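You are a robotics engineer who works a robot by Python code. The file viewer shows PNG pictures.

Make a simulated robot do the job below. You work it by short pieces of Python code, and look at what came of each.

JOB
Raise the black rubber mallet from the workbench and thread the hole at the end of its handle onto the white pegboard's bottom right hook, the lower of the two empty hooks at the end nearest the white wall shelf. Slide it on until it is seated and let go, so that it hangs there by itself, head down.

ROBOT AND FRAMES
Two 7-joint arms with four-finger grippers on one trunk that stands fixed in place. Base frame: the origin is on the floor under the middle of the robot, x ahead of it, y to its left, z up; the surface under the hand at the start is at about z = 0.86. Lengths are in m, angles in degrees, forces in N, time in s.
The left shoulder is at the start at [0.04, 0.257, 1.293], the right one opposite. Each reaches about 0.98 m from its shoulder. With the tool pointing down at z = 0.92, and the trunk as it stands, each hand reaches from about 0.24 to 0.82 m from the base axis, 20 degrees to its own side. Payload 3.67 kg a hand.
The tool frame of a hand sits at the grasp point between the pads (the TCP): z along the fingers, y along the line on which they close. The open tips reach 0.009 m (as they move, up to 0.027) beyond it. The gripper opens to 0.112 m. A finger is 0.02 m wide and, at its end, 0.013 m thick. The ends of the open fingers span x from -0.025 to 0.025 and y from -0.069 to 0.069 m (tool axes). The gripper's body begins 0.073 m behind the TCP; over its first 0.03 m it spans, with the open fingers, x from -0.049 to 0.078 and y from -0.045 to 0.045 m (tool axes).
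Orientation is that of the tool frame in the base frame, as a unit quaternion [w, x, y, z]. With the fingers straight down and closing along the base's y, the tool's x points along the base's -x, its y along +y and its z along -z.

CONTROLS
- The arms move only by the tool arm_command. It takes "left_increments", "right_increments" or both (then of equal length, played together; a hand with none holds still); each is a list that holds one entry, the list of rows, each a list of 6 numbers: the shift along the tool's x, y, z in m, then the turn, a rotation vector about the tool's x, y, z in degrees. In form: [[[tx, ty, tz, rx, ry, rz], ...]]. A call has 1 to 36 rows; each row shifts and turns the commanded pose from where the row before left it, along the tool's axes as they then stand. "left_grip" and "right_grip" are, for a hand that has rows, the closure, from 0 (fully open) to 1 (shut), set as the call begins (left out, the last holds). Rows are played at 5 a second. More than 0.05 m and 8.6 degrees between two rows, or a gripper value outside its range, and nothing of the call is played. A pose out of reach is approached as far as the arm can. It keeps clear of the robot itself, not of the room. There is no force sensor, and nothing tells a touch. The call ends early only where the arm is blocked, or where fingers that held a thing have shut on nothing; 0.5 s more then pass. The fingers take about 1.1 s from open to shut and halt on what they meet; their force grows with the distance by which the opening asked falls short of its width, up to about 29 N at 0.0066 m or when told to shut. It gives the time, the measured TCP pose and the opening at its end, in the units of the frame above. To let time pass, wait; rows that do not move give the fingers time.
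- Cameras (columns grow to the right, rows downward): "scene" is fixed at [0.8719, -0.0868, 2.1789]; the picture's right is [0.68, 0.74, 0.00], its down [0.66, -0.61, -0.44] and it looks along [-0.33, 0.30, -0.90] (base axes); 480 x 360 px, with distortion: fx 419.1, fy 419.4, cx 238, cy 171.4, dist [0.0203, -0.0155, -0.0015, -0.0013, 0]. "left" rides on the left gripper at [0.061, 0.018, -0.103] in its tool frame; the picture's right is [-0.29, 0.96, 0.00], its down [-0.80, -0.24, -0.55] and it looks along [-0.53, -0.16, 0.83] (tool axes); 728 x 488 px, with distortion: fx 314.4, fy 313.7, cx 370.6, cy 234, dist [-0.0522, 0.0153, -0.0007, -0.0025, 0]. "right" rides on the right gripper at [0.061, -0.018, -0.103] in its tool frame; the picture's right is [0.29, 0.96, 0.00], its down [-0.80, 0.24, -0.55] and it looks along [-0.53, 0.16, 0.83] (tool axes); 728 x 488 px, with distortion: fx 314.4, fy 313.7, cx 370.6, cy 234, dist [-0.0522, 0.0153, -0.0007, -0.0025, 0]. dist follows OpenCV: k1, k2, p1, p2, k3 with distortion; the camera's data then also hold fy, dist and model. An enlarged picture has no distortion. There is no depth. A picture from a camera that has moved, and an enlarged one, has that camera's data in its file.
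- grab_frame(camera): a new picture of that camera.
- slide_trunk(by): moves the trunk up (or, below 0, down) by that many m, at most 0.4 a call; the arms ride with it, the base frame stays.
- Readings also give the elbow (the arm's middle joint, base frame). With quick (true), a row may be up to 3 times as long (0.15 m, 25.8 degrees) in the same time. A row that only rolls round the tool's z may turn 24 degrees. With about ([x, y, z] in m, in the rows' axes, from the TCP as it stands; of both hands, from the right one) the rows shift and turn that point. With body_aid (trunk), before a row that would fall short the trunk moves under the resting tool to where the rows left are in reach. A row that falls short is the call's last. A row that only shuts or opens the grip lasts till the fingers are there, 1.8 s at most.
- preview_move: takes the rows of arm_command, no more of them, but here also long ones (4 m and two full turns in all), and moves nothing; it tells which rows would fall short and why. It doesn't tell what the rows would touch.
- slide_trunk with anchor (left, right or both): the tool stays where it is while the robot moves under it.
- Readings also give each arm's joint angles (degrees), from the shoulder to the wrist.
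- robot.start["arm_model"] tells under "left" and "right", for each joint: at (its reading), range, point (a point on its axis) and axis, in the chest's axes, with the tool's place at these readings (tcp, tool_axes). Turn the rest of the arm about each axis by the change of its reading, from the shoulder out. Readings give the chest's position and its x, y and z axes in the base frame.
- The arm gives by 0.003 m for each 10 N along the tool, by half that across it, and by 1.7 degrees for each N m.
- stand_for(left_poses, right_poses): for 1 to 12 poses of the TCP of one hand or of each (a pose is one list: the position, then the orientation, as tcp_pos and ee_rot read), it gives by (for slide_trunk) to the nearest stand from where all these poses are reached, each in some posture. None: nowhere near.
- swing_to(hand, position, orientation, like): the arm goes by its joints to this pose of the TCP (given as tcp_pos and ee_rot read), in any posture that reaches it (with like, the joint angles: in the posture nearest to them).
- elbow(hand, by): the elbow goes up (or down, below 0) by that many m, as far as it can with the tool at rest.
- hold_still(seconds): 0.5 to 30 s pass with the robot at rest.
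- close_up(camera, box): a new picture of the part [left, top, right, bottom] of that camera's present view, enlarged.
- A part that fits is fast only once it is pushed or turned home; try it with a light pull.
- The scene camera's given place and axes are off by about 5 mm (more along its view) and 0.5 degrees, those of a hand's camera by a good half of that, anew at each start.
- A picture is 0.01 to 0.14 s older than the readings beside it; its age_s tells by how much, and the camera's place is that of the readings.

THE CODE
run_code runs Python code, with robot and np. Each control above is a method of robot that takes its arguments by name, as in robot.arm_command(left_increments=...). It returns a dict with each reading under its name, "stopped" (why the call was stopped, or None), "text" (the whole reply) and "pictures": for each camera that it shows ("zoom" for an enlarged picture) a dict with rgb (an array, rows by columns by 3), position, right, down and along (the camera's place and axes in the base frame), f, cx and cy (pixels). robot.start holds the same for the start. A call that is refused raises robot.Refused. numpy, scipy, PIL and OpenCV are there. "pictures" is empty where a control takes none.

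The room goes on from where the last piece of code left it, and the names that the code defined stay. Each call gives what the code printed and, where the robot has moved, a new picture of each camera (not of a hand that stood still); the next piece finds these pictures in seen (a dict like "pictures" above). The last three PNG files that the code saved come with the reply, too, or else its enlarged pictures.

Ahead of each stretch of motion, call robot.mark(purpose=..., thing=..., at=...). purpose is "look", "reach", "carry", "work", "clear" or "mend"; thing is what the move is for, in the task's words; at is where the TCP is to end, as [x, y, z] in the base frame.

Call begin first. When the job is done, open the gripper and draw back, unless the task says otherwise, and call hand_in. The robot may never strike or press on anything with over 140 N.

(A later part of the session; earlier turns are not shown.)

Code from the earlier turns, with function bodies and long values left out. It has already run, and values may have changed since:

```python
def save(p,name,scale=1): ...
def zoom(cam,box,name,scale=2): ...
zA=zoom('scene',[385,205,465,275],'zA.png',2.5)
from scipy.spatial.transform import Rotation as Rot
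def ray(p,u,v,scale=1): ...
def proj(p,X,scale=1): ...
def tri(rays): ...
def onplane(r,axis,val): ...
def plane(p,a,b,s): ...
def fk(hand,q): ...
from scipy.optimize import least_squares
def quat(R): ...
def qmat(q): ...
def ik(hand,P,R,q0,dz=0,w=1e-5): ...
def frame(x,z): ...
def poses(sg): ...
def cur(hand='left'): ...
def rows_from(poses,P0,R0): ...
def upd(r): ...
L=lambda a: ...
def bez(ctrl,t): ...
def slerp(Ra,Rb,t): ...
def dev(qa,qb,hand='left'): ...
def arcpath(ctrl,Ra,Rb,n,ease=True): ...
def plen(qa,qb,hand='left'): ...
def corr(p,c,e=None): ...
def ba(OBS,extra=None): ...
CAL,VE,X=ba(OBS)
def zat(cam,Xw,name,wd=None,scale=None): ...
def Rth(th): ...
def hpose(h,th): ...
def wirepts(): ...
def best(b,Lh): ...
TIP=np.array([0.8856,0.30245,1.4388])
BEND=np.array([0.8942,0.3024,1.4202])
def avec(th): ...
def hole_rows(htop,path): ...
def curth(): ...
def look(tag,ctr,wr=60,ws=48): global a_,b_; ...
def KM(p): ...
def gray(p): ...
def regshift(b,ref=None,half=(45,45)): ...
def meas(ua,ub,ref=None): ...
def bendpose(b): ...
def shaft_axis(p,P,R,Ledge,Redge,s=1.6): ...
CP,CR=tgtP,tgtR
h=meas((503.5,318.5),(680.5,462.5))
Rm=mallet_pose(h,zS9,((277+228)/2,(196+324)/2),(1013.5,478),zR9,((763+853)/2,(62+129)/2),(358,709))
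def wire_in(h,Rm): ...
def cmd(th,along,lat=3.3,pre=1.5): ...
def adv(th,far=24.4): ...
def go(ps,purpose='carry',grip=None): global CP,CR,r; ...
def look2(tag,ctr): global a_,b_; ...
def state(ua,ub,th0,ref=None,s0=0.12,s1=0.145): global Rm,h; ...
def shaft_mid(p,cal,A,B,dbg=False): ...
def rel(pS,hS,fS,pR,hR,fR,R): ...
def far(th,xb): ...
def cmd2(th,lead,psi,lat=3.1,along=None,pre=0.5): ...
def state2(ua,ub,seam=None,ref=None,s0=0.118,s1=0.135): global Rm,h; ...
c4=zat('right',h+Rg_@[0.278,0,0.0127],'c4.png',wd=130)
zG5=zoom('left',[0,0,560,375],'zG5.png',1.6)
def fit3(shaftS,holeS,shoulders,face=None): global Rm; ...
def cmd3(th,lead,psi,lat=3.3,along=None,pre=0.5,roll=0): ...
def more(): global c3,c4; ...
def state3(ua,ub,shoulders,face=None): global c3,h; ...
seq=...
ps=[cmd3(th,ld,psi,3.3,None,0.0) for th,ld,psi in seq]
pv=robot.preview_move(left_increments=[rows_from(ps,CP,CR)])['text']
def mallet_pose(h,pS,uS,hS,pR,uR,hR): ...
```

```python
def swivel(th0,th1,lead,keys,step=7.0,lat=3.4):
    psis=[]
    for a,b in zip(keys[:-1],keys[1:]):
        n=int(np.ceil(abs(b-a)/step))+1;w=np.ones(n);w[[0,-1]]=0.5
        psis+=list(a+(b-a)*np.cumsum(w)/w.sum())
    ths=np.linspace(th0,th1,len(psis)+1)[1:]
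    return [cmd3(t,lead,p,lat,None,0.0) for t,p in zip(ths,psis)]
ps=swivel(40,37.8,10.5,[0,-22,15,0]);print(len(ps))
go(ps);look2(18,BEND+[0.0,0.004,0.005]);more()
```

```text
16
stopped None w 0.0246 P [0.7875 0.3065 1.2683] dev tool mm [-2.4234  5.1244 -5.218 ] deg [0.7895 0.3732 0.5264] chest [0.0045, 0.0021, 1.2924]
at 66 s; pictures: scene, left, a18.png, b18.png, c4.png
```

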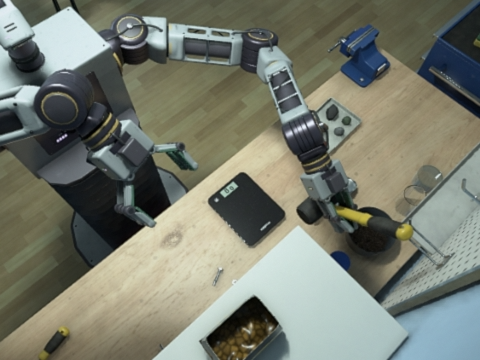

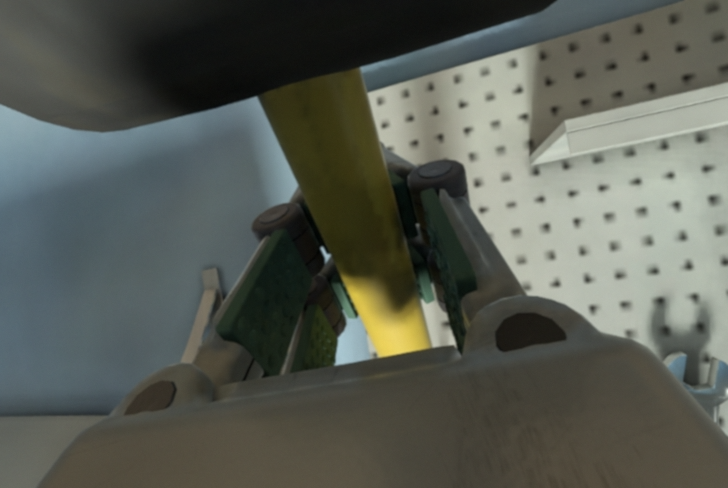

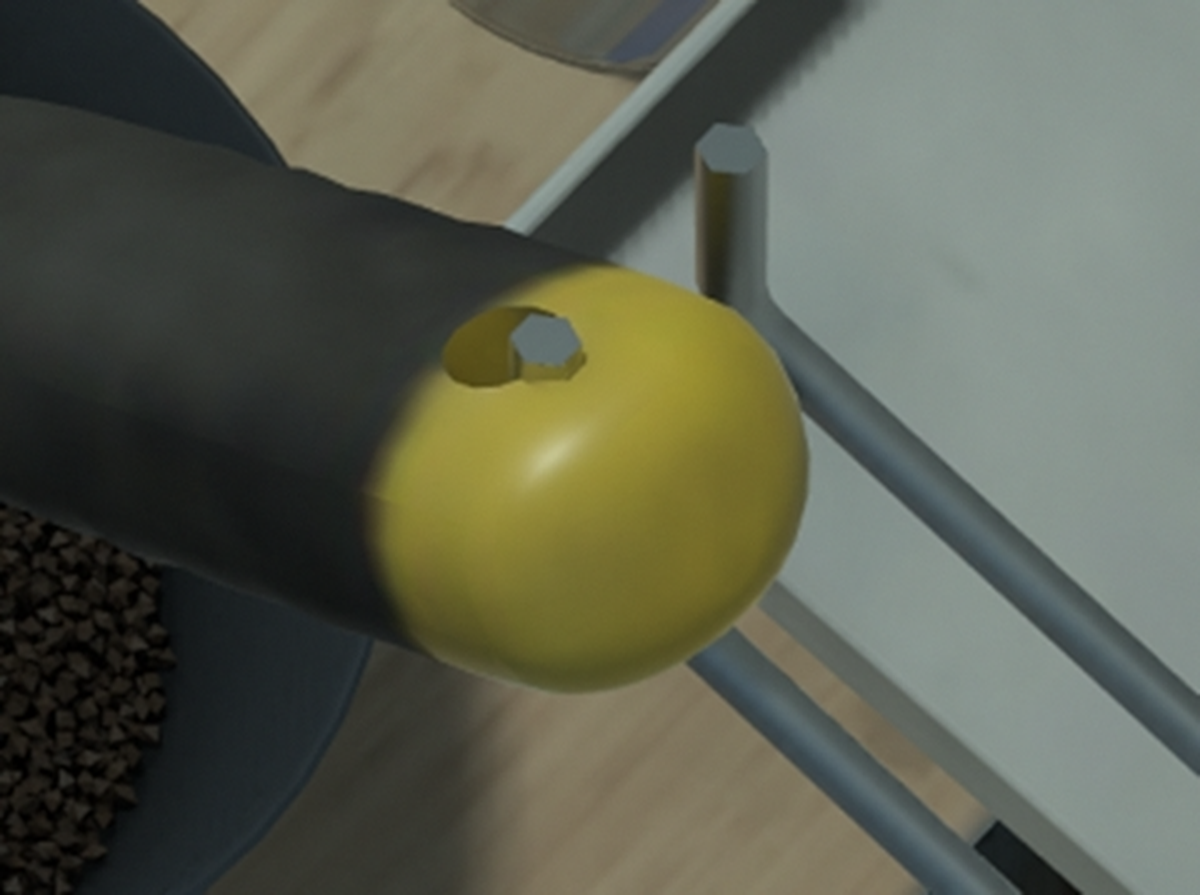

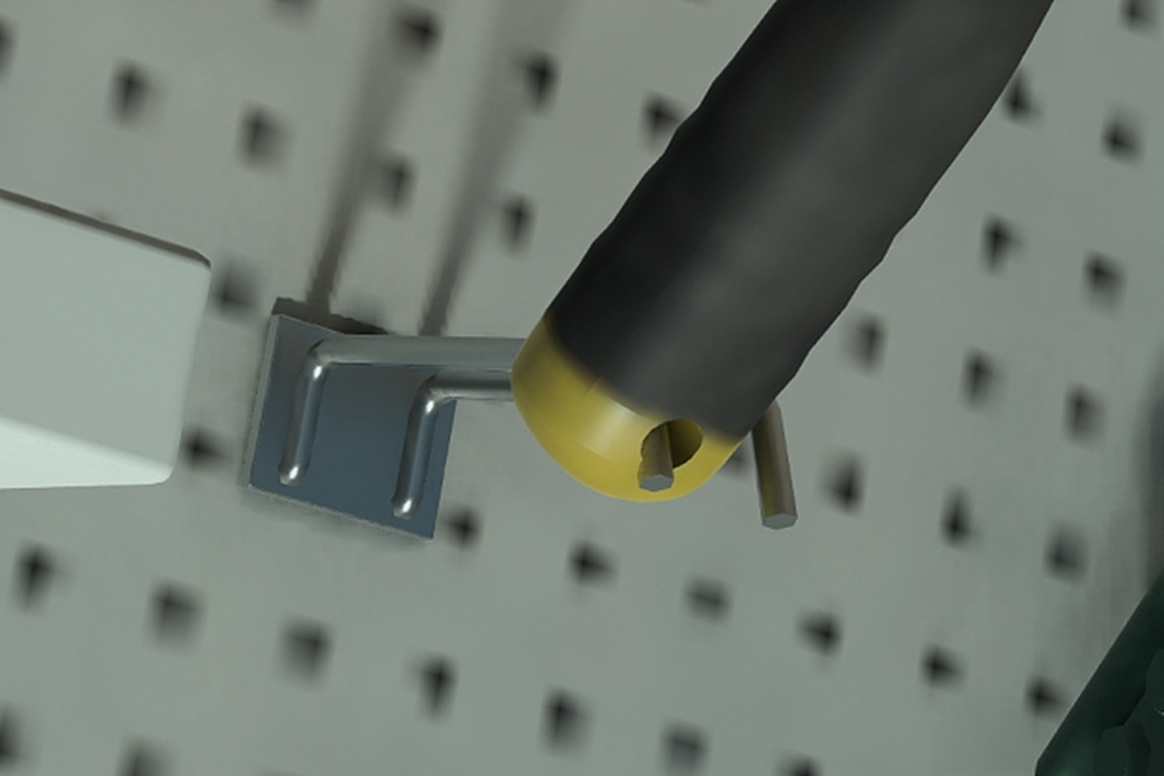

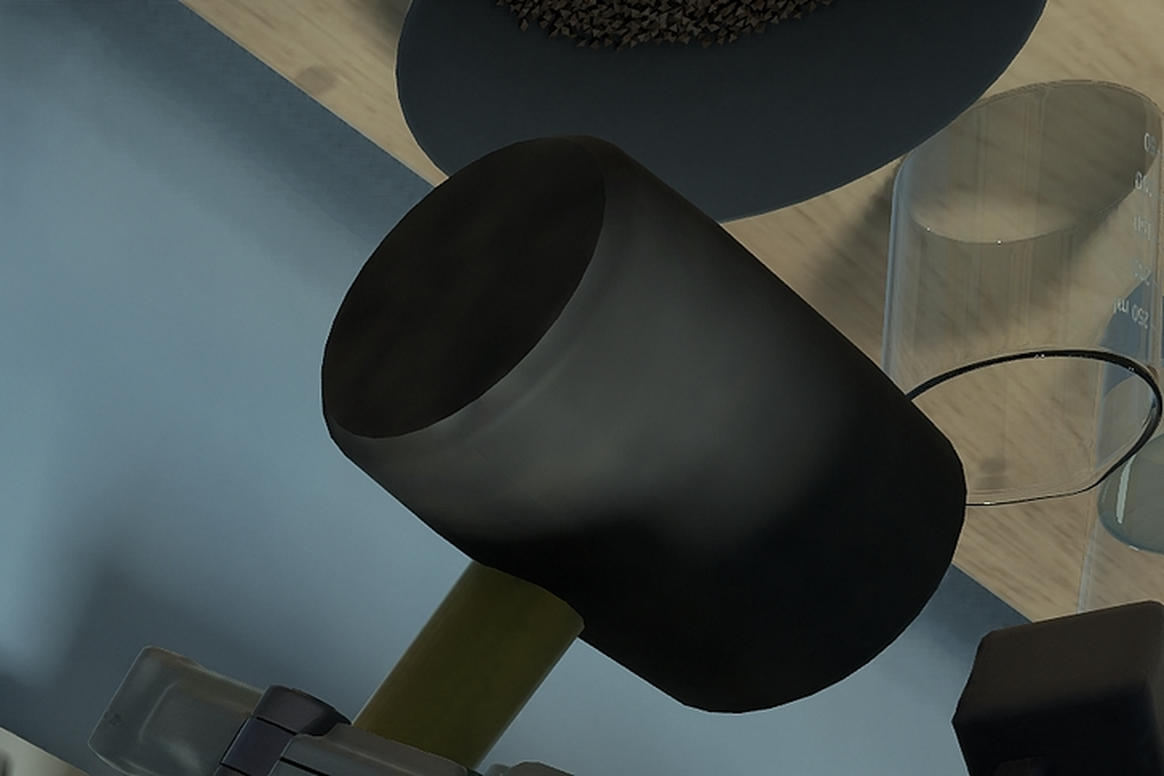

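```python
state3((503,346.5),(671,444.5),(((607+345)/2,(142+455)/2),((950+685)/2,(443+705)/2)))
c5=zat('scene',cur()[0],'c5.png',wd=60);c6=zat('right',cur()[0],'c6.png',wd=220)
```

```text
hole [0.8839 0.3025 1.4336] [0.0003 0.0003]
edges -16.0 48.0
mid [243.5349 165.2766]
in hand [-9.1497  4.7715  1.9267] [ 0.7221 -1.1251 -0.8736 -0.4578] 
theta 40.22449137694476 axis out of plane 1.9702477776988 psi 2.2709986881266375
tip [-5.1088  0.2235 -2.074 ]
bend [ 3.5049 -0.8076 16.4912]
shank+4 [ 1.1043 -0.793  19.7064]
shank+8 [-1.2964 -0.7784 22.9217]
bend in plane frame [ 3.5341 -0.1006 16.5044] tip [-5.1136 -0.0506 -2.0735]
TCP in mallet [ 0.1884 -0.0046  0.0332] cmd in mallet [ 0.1901 -0.0106  0.0378] [ 8.3769 -5.0877 -2.5139]
at 66 s; pictures: c3.png, c5.png, c6.png
```

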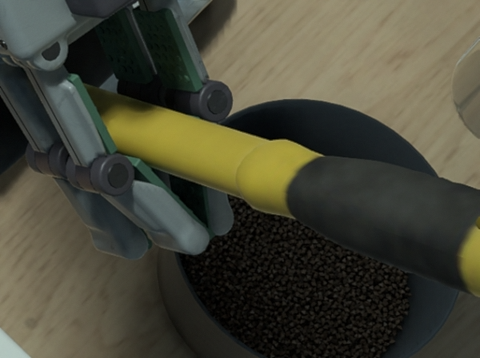

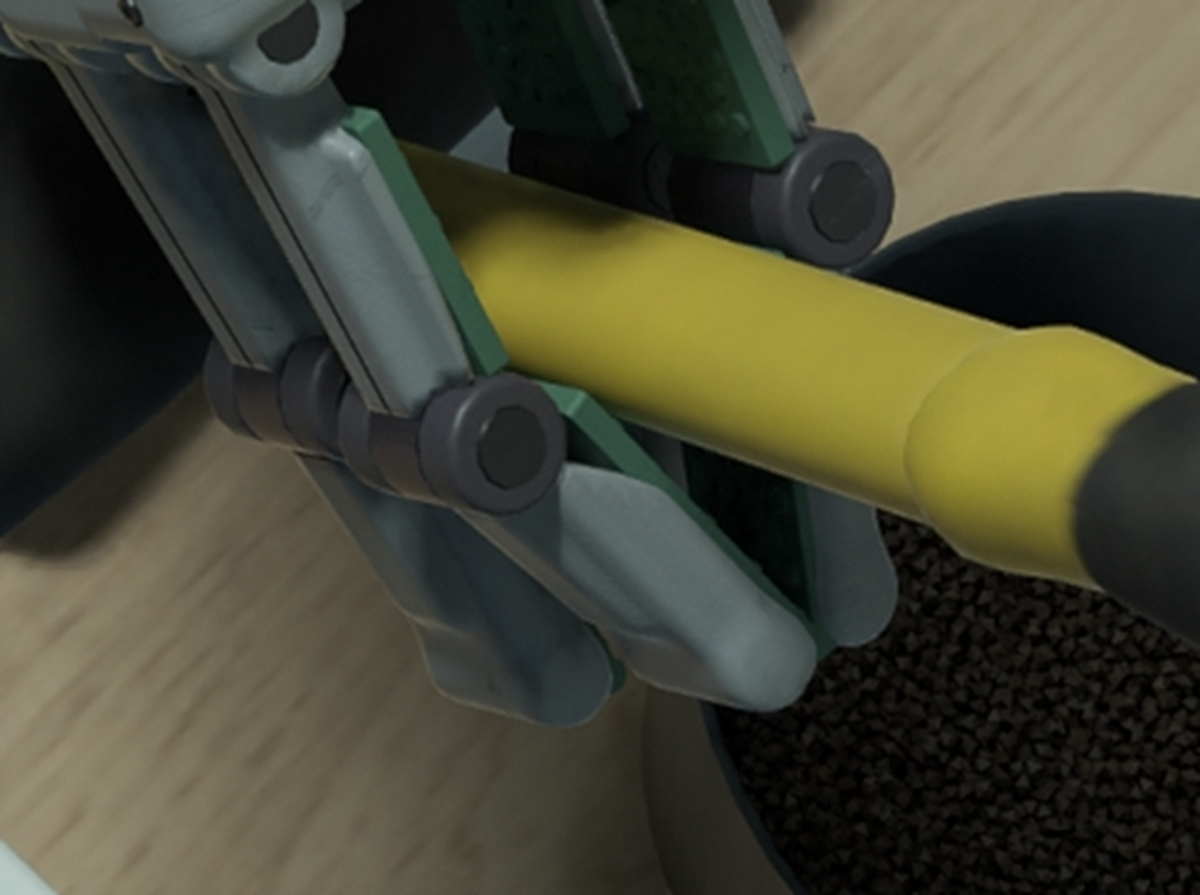

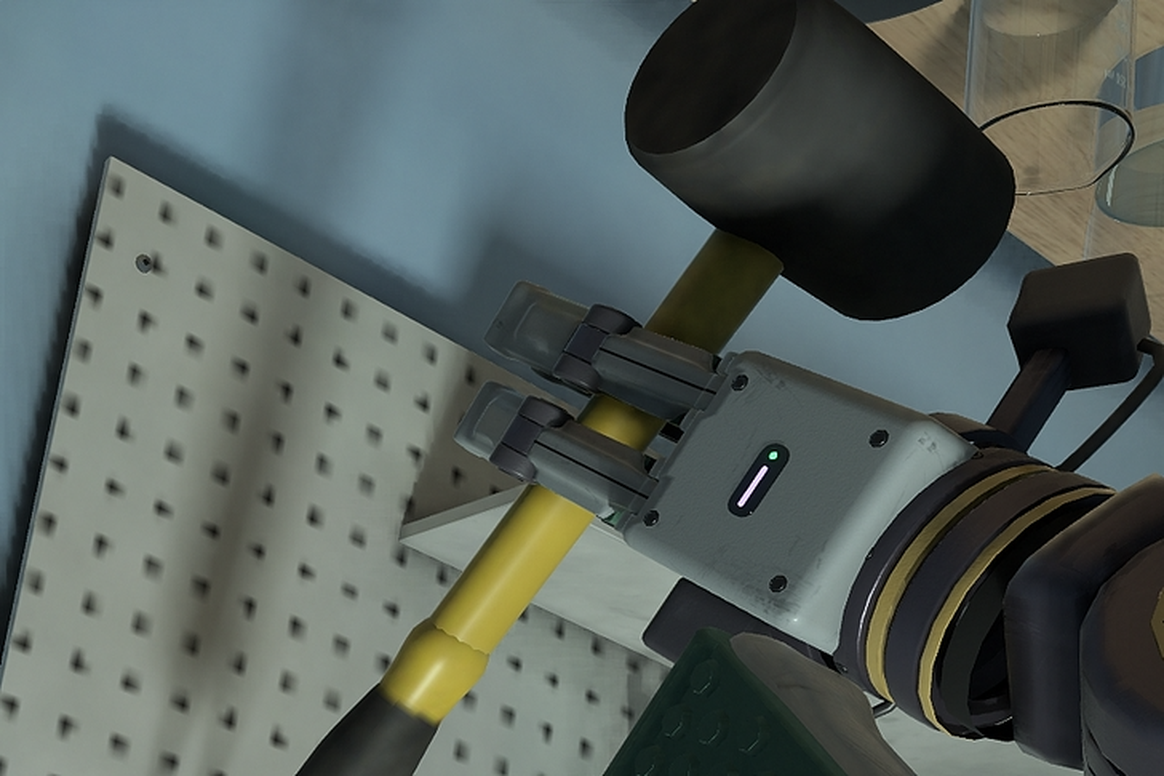

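```python
Rn=Rm@Rot.from_euler('y',0.2,degrees=True).as_matrix()
Pn=h+Rn@[0.215,0,0.0127-0.018]
P1,R1=cur()
ps=[(P1-0.001*R1[:,2],R1),(P1-0.003*R1[:,2],R1),(P1-0.006*R1[:,2],R1)]
ps+=arcpath([ps[-1][0],h+Rn@[0.192,0,0.0127-0.014],Pn],R1,Rn,6)[0]
go(ps,'mend',grip=0.0);look2(19,BEND+[0.0,0.004,0.005]);RIN=np.eye(3);more()
```

```text
stopped None w 0.1121 P [0.7402 0.3123 1.2731] dev tool mm [0.5447 1.4584 0.31  ] deg [0.1564 0.1933 0.3492] chest [0.0063, 0.0012, 1.2946]
at 68 s; pictures: scene, left, a19.png, b19.png, c4.png
```

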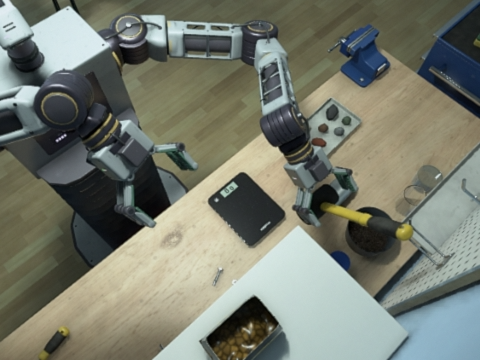

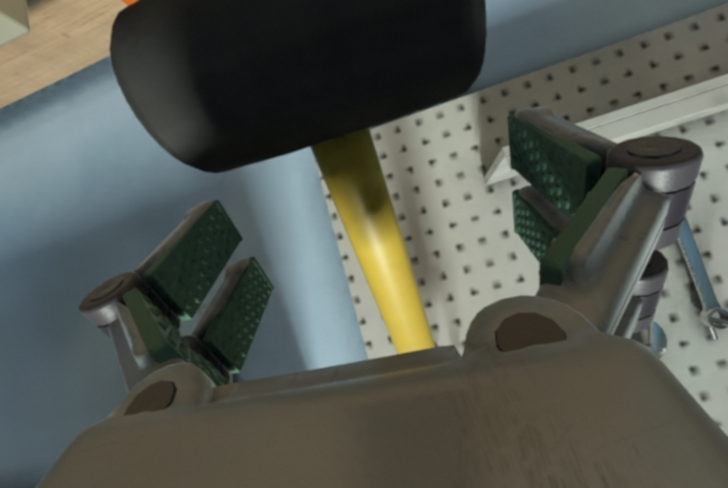

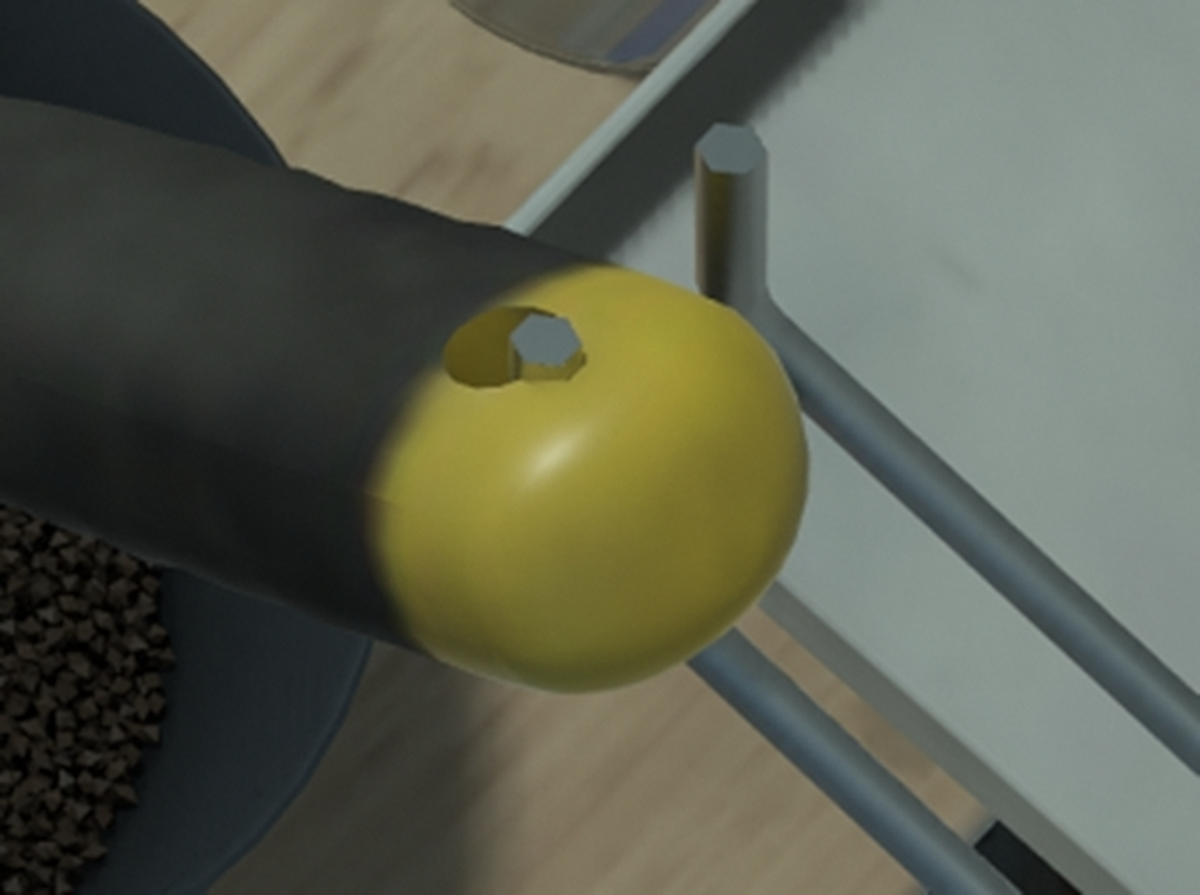

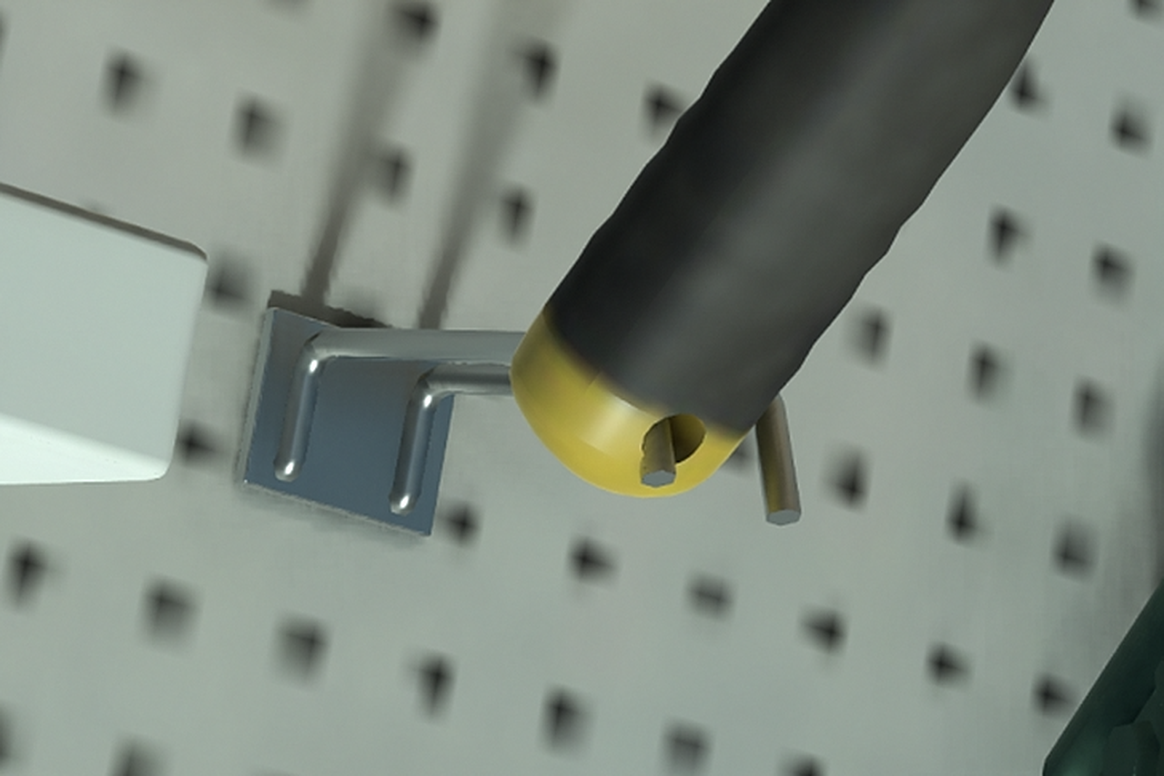

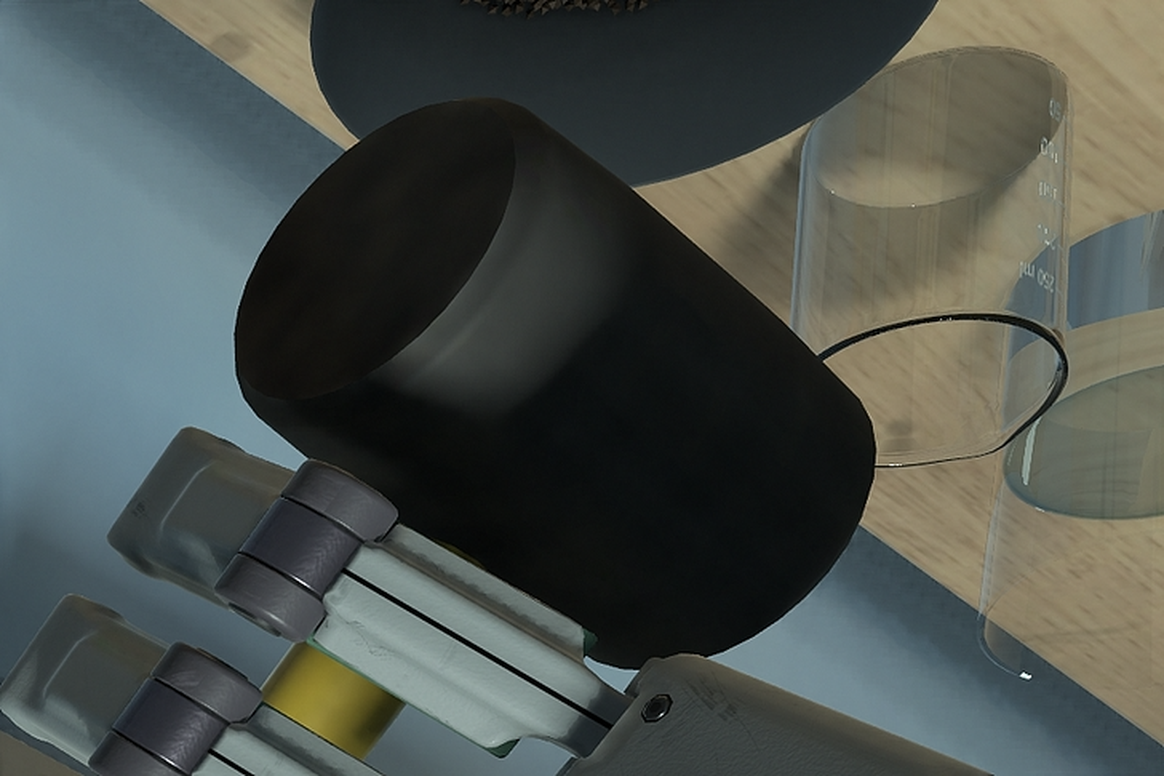

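```python
from scipy.spatial import ConvexHull
def headpts(r0,r1,r2,y1,y2):
    a=np.linspace(0,2*np.pi,60,endpoint=False);o=[]
    for y,rr in ((0.021,r0),(y1,r1),(y2,r2)):
        for s in(-1,1): o.append(np.c_[rr*np.cos(a),np.full(60,s*y),rr*np.sin(a)])
    return np.vstack(o)
def sil_res(c,C,R,dims,uvs,s):
    M=np.stack([c['right'],c['down'],c['along']],0);Xc=(C+headpts(*dims)@R.T-c['position'])@M.T;q=Xc[:,:2]/Xc[:,2:]
    eq=ConvexHull(q).equations
    d=np.array([M@ray(c,*u_,s)[1] for u_ in uvs]);d=d[:,:2]/d[:,2:]
    return (d@eq[:,:2].T+eq[:,2]).max(1)*Xc[:,2].mean()*1e3
pl=robot.grab_frame(camera='left')['pictures']['left'];cl=corr(pl,CAL['left'])
uvL=[(140,0),(117,14),(110,38),(115,72),(135,110),(160,140),(190,166),(215,172),(260,161),(300,150),(380,127),(420,113),(465,95),(480,78),(486,40),(485,5)]
s_,_=regshift(b_);s_=s_*c4['f']/b_['f']
uvR=[np.array(p)-s_ for p in [(235,340),(260,253),(300,197),(355,145),(420,108),(490,98),(520,106),(640,190),(740,278),(820,360),(862,405),(876,450),(860,530),(800,605),(720,648),(620,670),(300,452),(257,415),(240,390)]]
P1,R1=cur();cr=corr(c4,CAL['right'])
def f(x):
    R=Rm@Rot.from_rotvec(np.radians(x[:3])).as_matrix();C=h+R@[0.278+x[3]*1e-3,0,0.0127];dims=x[4:9]*1e-3
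    return np.r_[sil_res(cl,C+x[9:12]*1e-3,R,dims,uvL,1)/0.4,sil_res(cr,C,R,dims,uvR,1.6)/0.3,x[9:12]/1.5,x[3]/1.5,(x[8]-x[7]-4.5)/0.5,(x[5]-x[6]-2.7)/0.5]
so=least_squares(f,[0,0,0,0,28.5,27.5,25,47,51,0,0,0],diff_step=None,x_scale=1,jac='3-point');x=so.x;print(x,so.cost)
Rh=Rm@Rot.from_rotvec(np.radians(x[:3])).as_matrix();Ch=h+Rh@[0.278+x[3]*1e-3,0,0.0127]
print('head in tool',R1.T@(Ch+x[9:12]*1e-3-P1),np.degrees(Rot.from_matrix(R1.T@Rh).as_rotvec()),'theta',np.degrees(np.arctan2(-Rh[2,2],Rh[0,2])),'oop',np.degrees(Rh[1,2]),'psi',np.degrees(Rh[1,0]))
wire_in(h,Rh)
print('tray',tri([ray(corr(zA,CAL['scene']),700,638,2.5),ray(cl,486,183)]),tri([ray(corr(zA,CAL['scene']),262,255,2.5),ray(corr(zG5,CAL['left']),1160,420,1.6)]))
```

```text
[ 1.9956  0.0679  0.0893 -0.6962 29.463  27.8008 25.2792 45.5933 49.6771
 -2.7366  1.256   3.3172] 22.32190424313622
head in tool [ 0.061  -0.0004  0.0143] [ 1.8385 -0.3313 -0.2528] theta 40.37298925000073 oop -0.02102052711078434 psi 2.3584977426982827
tip [-5.106   0.159  -2.0867]
bend [ 3.4845 -0.2382 16.5135]
shank+4 [ 1.0802 -0.1079 19.7234]
shank+8 [-1.3241  0.0223 22.9333]
tray (array([0.9784, 0.4135, 1.2247]), array([0.0019, 0.0019])) (array([0.887 , 0.3935, 1.2388]), array([0.0111, 0.0111]))
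at 68 s; pictures: none, as the robot has not moved
```

```python
Rn=CR@Rot.from_rotvec(np.radians([1.9,0,-0.2])).as_matrix();Pn=CP+CR@[0.061,-0.0002,0.0085]
ps=arcpath([CP,CP+CR@[0.05,0,0.001],Pn],CR,Rn,6)[0]
go(ps,'reach')
if np.linalg.norm(cur()[0]-CP)<0.0045:
    go([(CP,CR)],'reach',grip=1.0)
look2(20,BEND+[0.0,0.004,0.005]);c6=zat('right',cur()[0],'c6.png',wd=200)
print('cmd in mallet',Rh.T@(CP-h),np.degrees(Rot.from_matrix(Rh.T@CR).as_rotvec()),'read',Rh.T@(cur()[0]-h))
```

```text
stopped None w 0.1121 P [0.7078 0.3138 1.2213] dev tool mm [-0.0141  0.4848  0.7654] deg [0.2638 0.0592 0.2496] chest [0.0061, 0.0013, 1.2946]
stopped None w 0.0999 P [0.7055 0.3138 1.2232] dev tool mm [ 0.0348  0.4872 -2.2175] deg [ 0.5097 -0.0495  0.5126] chest [0.0057, 0.0004, 1.2951]
cmd in mallet [ 0.276  -0.0005  0.0026] [-0.0957  0.127  -0.295 ] read [ 0.276  -0.0001  0.0004]
at 72 s; pictures: scene, left, a20.png, b20.png, c6.png
```

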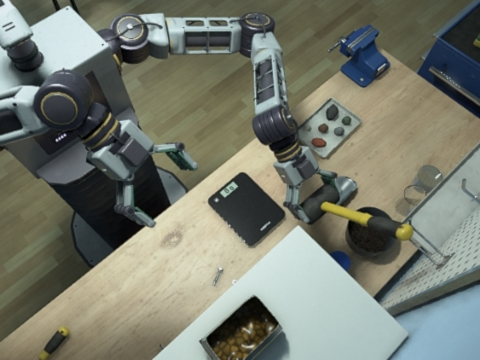

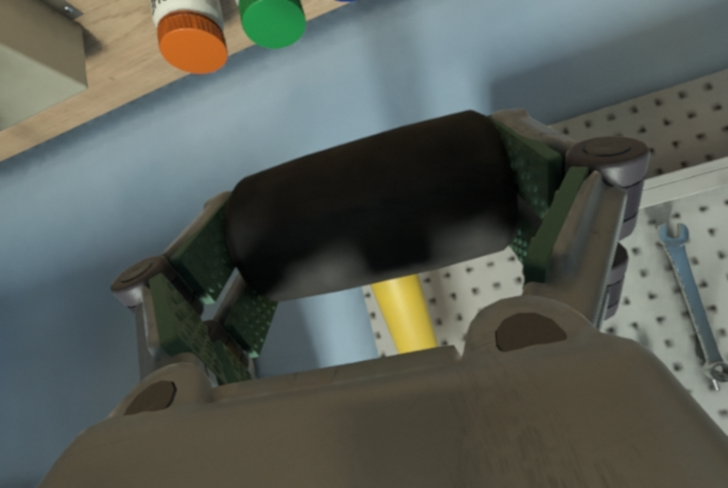

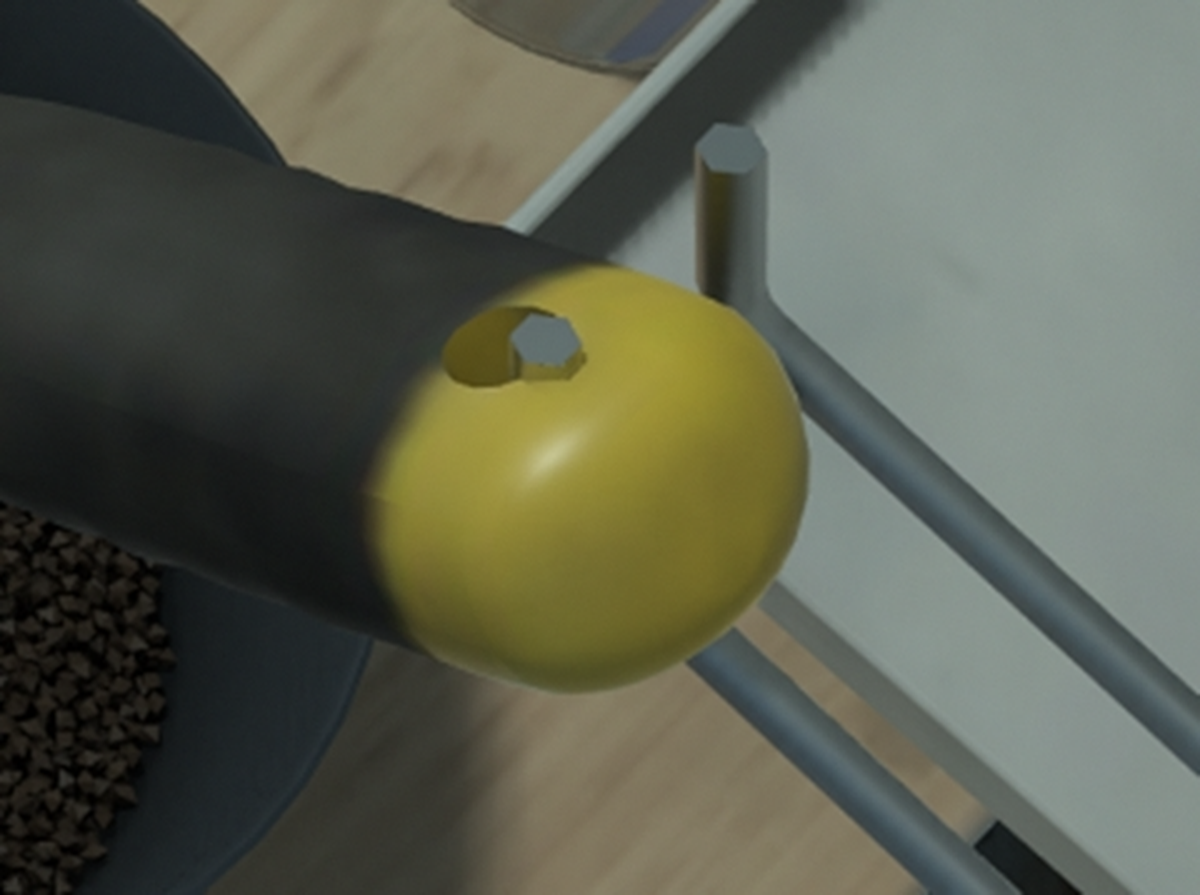

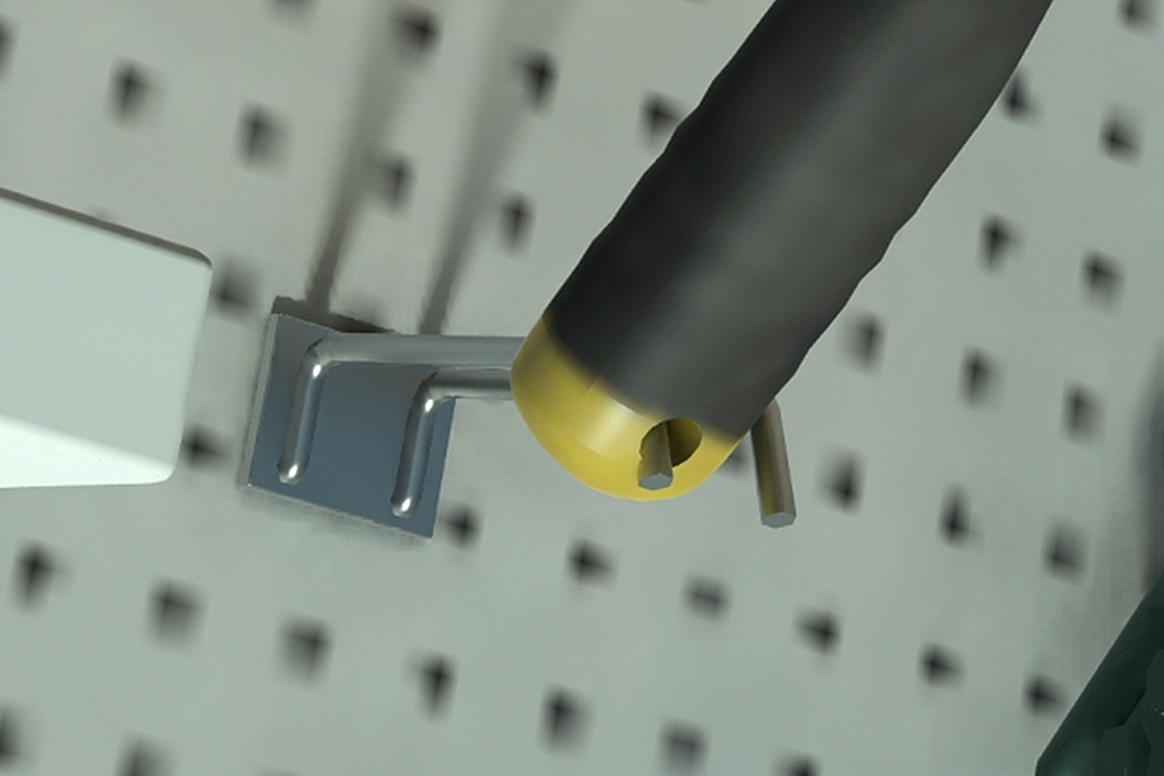

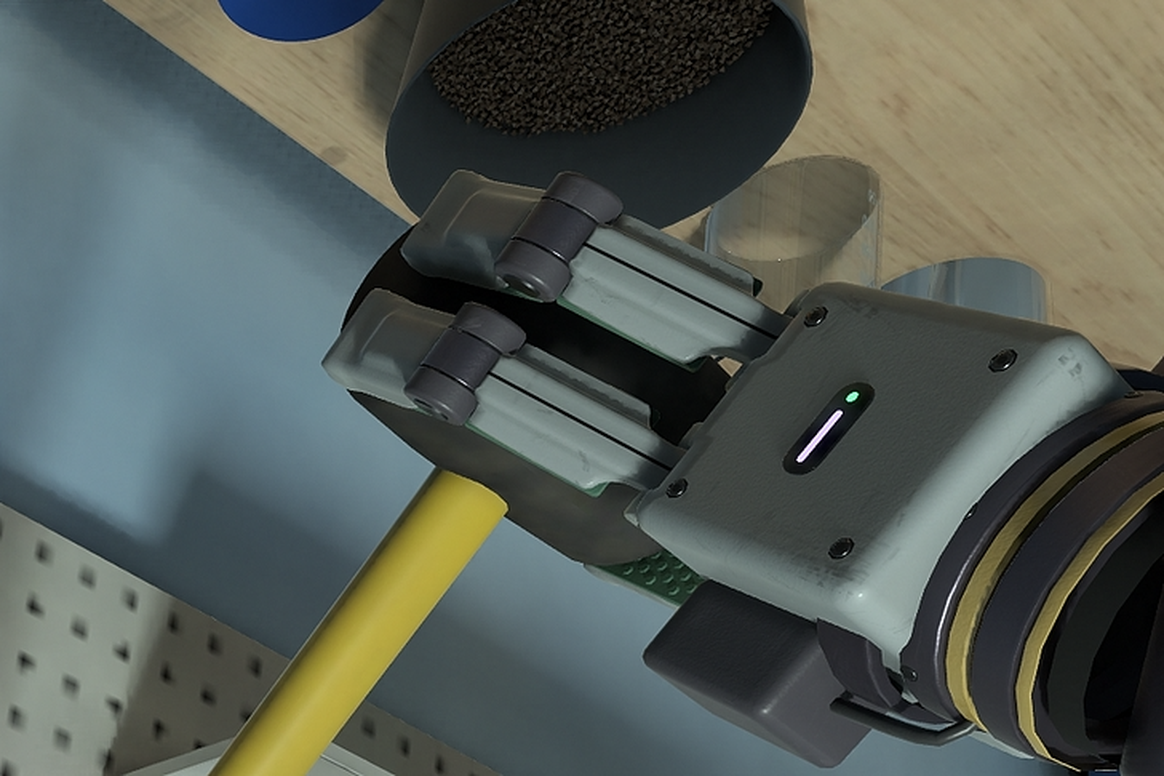

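```python
tM=np.array([0.276,0,0.001]);YC=0.302;RIN=np.eye(3)
def far(th,xb):
    t=np.radians(th-3.5);return 23.3-((xb+4.75)*np.cos(t)-2.4)/np.sin(t)
def swivel(th0,th1,lead,keys,step=6.0,lat=3.5,lead0=None):
    psis=[]
    for a,b in zip(keys[:-1],keys[1:]):
        n=int(np.ceil(abs(b-a)/step))+1;w=np.ones(n);w[[0,-1]]=0.5
        psis+=list(a+(b-a)*np.cumsum(w)/w.sum())
    ths=np.linspace(th0,th1,len(psis)+1)[1:];ld=np.full(len(psis),float(lead))
    if lead0 is not None: ld[:3]=np.linspace(lead0,lead,4)[1:]
    return [cmd3(t,l,p,lat,None,0.0) for t,p,l in zip(ths,psis,ld)]
ps=swivel(40.4,38.6,9.5,[2.1,-25,14,0],lead0=2);print(len(ps),far(40.4,3.5))
pv=robot.preview_move(left_increments=[rows_from(ps,CP,CR)])['text'];print(pv)
if pv.startswith('every'):
    go(ps,'work');look2(21,BEND+[0.0,0.004,0.005]);print('tool theta',curth())
```

```text
18 16.30923210866137
every row is in reach
stopped None w 0.0999 P [0.7163 0.3063 1.2146] dev tool mm [-0.8312  4.3    -5.5275] deg [-0.4783  0.0642  1.1207] chest [0.0018, 0.0029, 1.2921]
tool theta 38.65956650269297
at 76 s; pictures: scene, left, a21.png, b21.png
```

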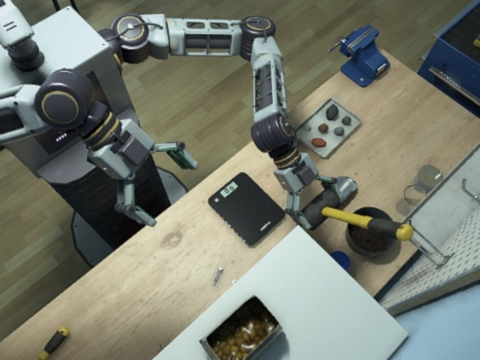

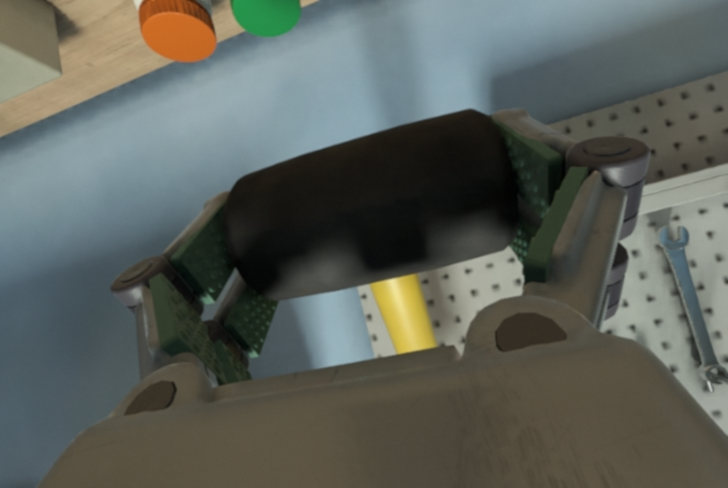

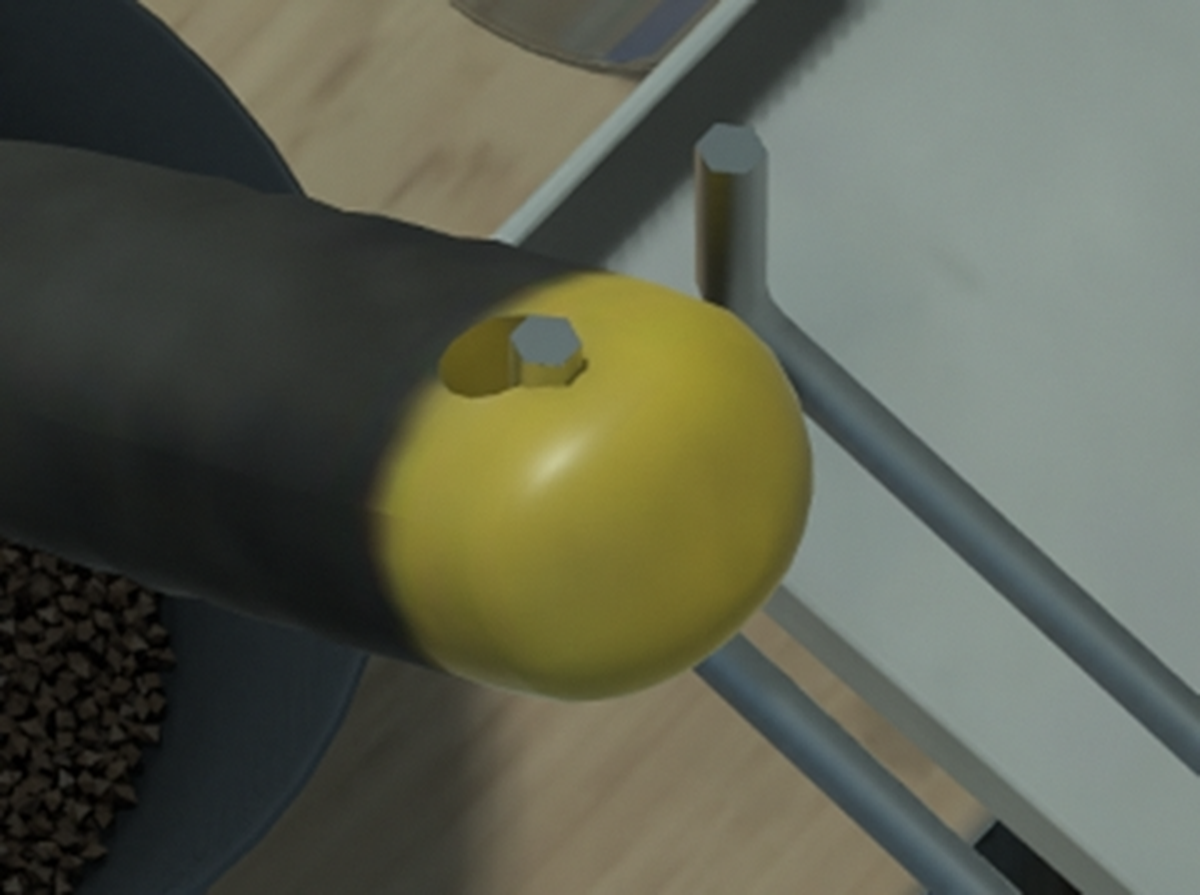

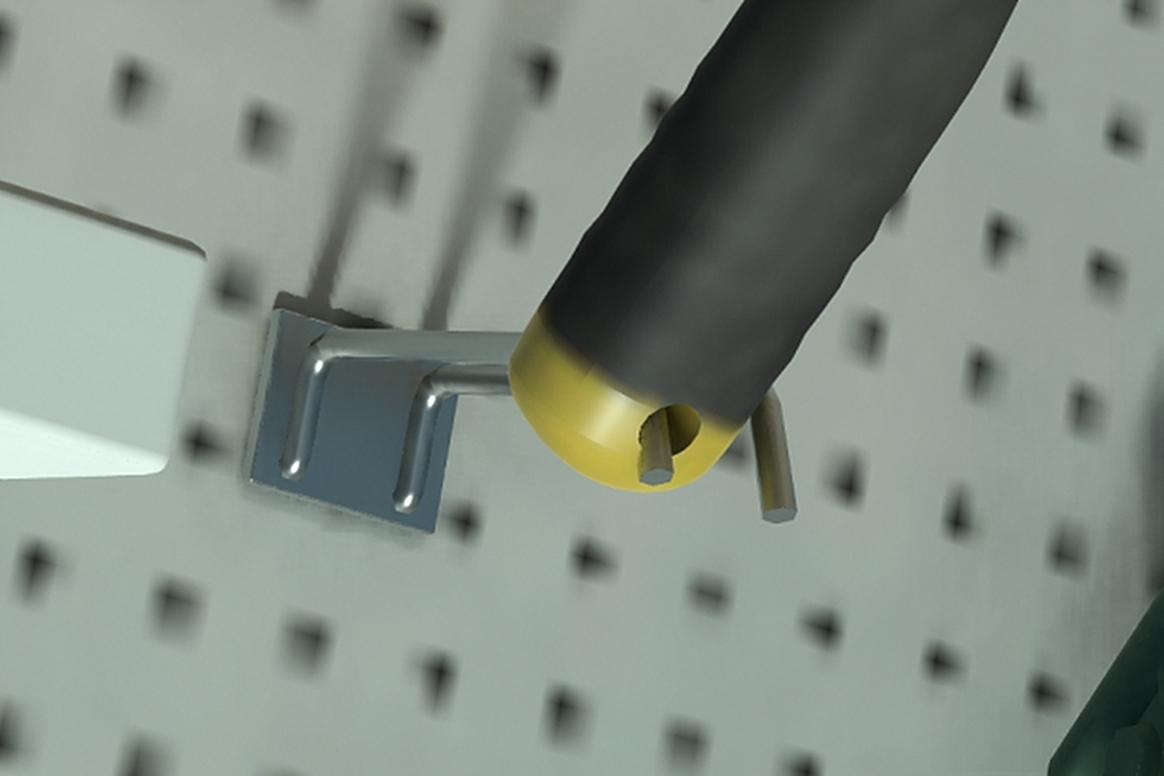

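```python
def state4(ua,ub,ref=None):
    global h
    s,sc=regshift(b_,ref)
    h,e=tri([ray(corr(a_,CAL['scene']),*ua,2.5),ray(corr(b_,CAL['right']),*(np.array(ub)-s),1.6)])
    P,R=cur();d=P-h;th=np.degrees(np.arctan2(-d[0],-d[2])+tM[2]/0.276)
    print('hole',h,e,sc,'theta',th,'dist',np.linalg.norm(d),'bend',1e3*Rth(th).T@(BEND-h),'tip',1e3*Rth(th).T@(TIP-h));return th
th=state4((499,356),(669,431))
ps=swivel(th,th-6,9.5,[0,-25,14,-25,14,0],lead0=6);print(len(ps))
pv=robot.preview_move(left_increments=[rows_from(ps,CP,CR)])['text'];print(pv)
if pv.startswith('every'):
    go(ps,'work');look2(22,BEND+[0.0,0.004,0.005])
```

```text
hole [0.8842 0.3022 1.4326] [0.0003 0.0003] 0.9648388 theta 37.79959300107626 dist 0.2752035949035499 bend [ 3.6788  0.2367 15.5538] tip [-5.7472  0.2867 -2.6415]
34
every row is in reach
stopped None w 0.0999 P [0.7476 0.304  1.1934] dev tool mm [-2.4927  2.     -2.5424] deg [-0.0217 -0.2093  0.6677] chest [0.0057, 0.0031, 1.2922]
at 83 s; pictures: scene, left, a22.png, b22.png
```

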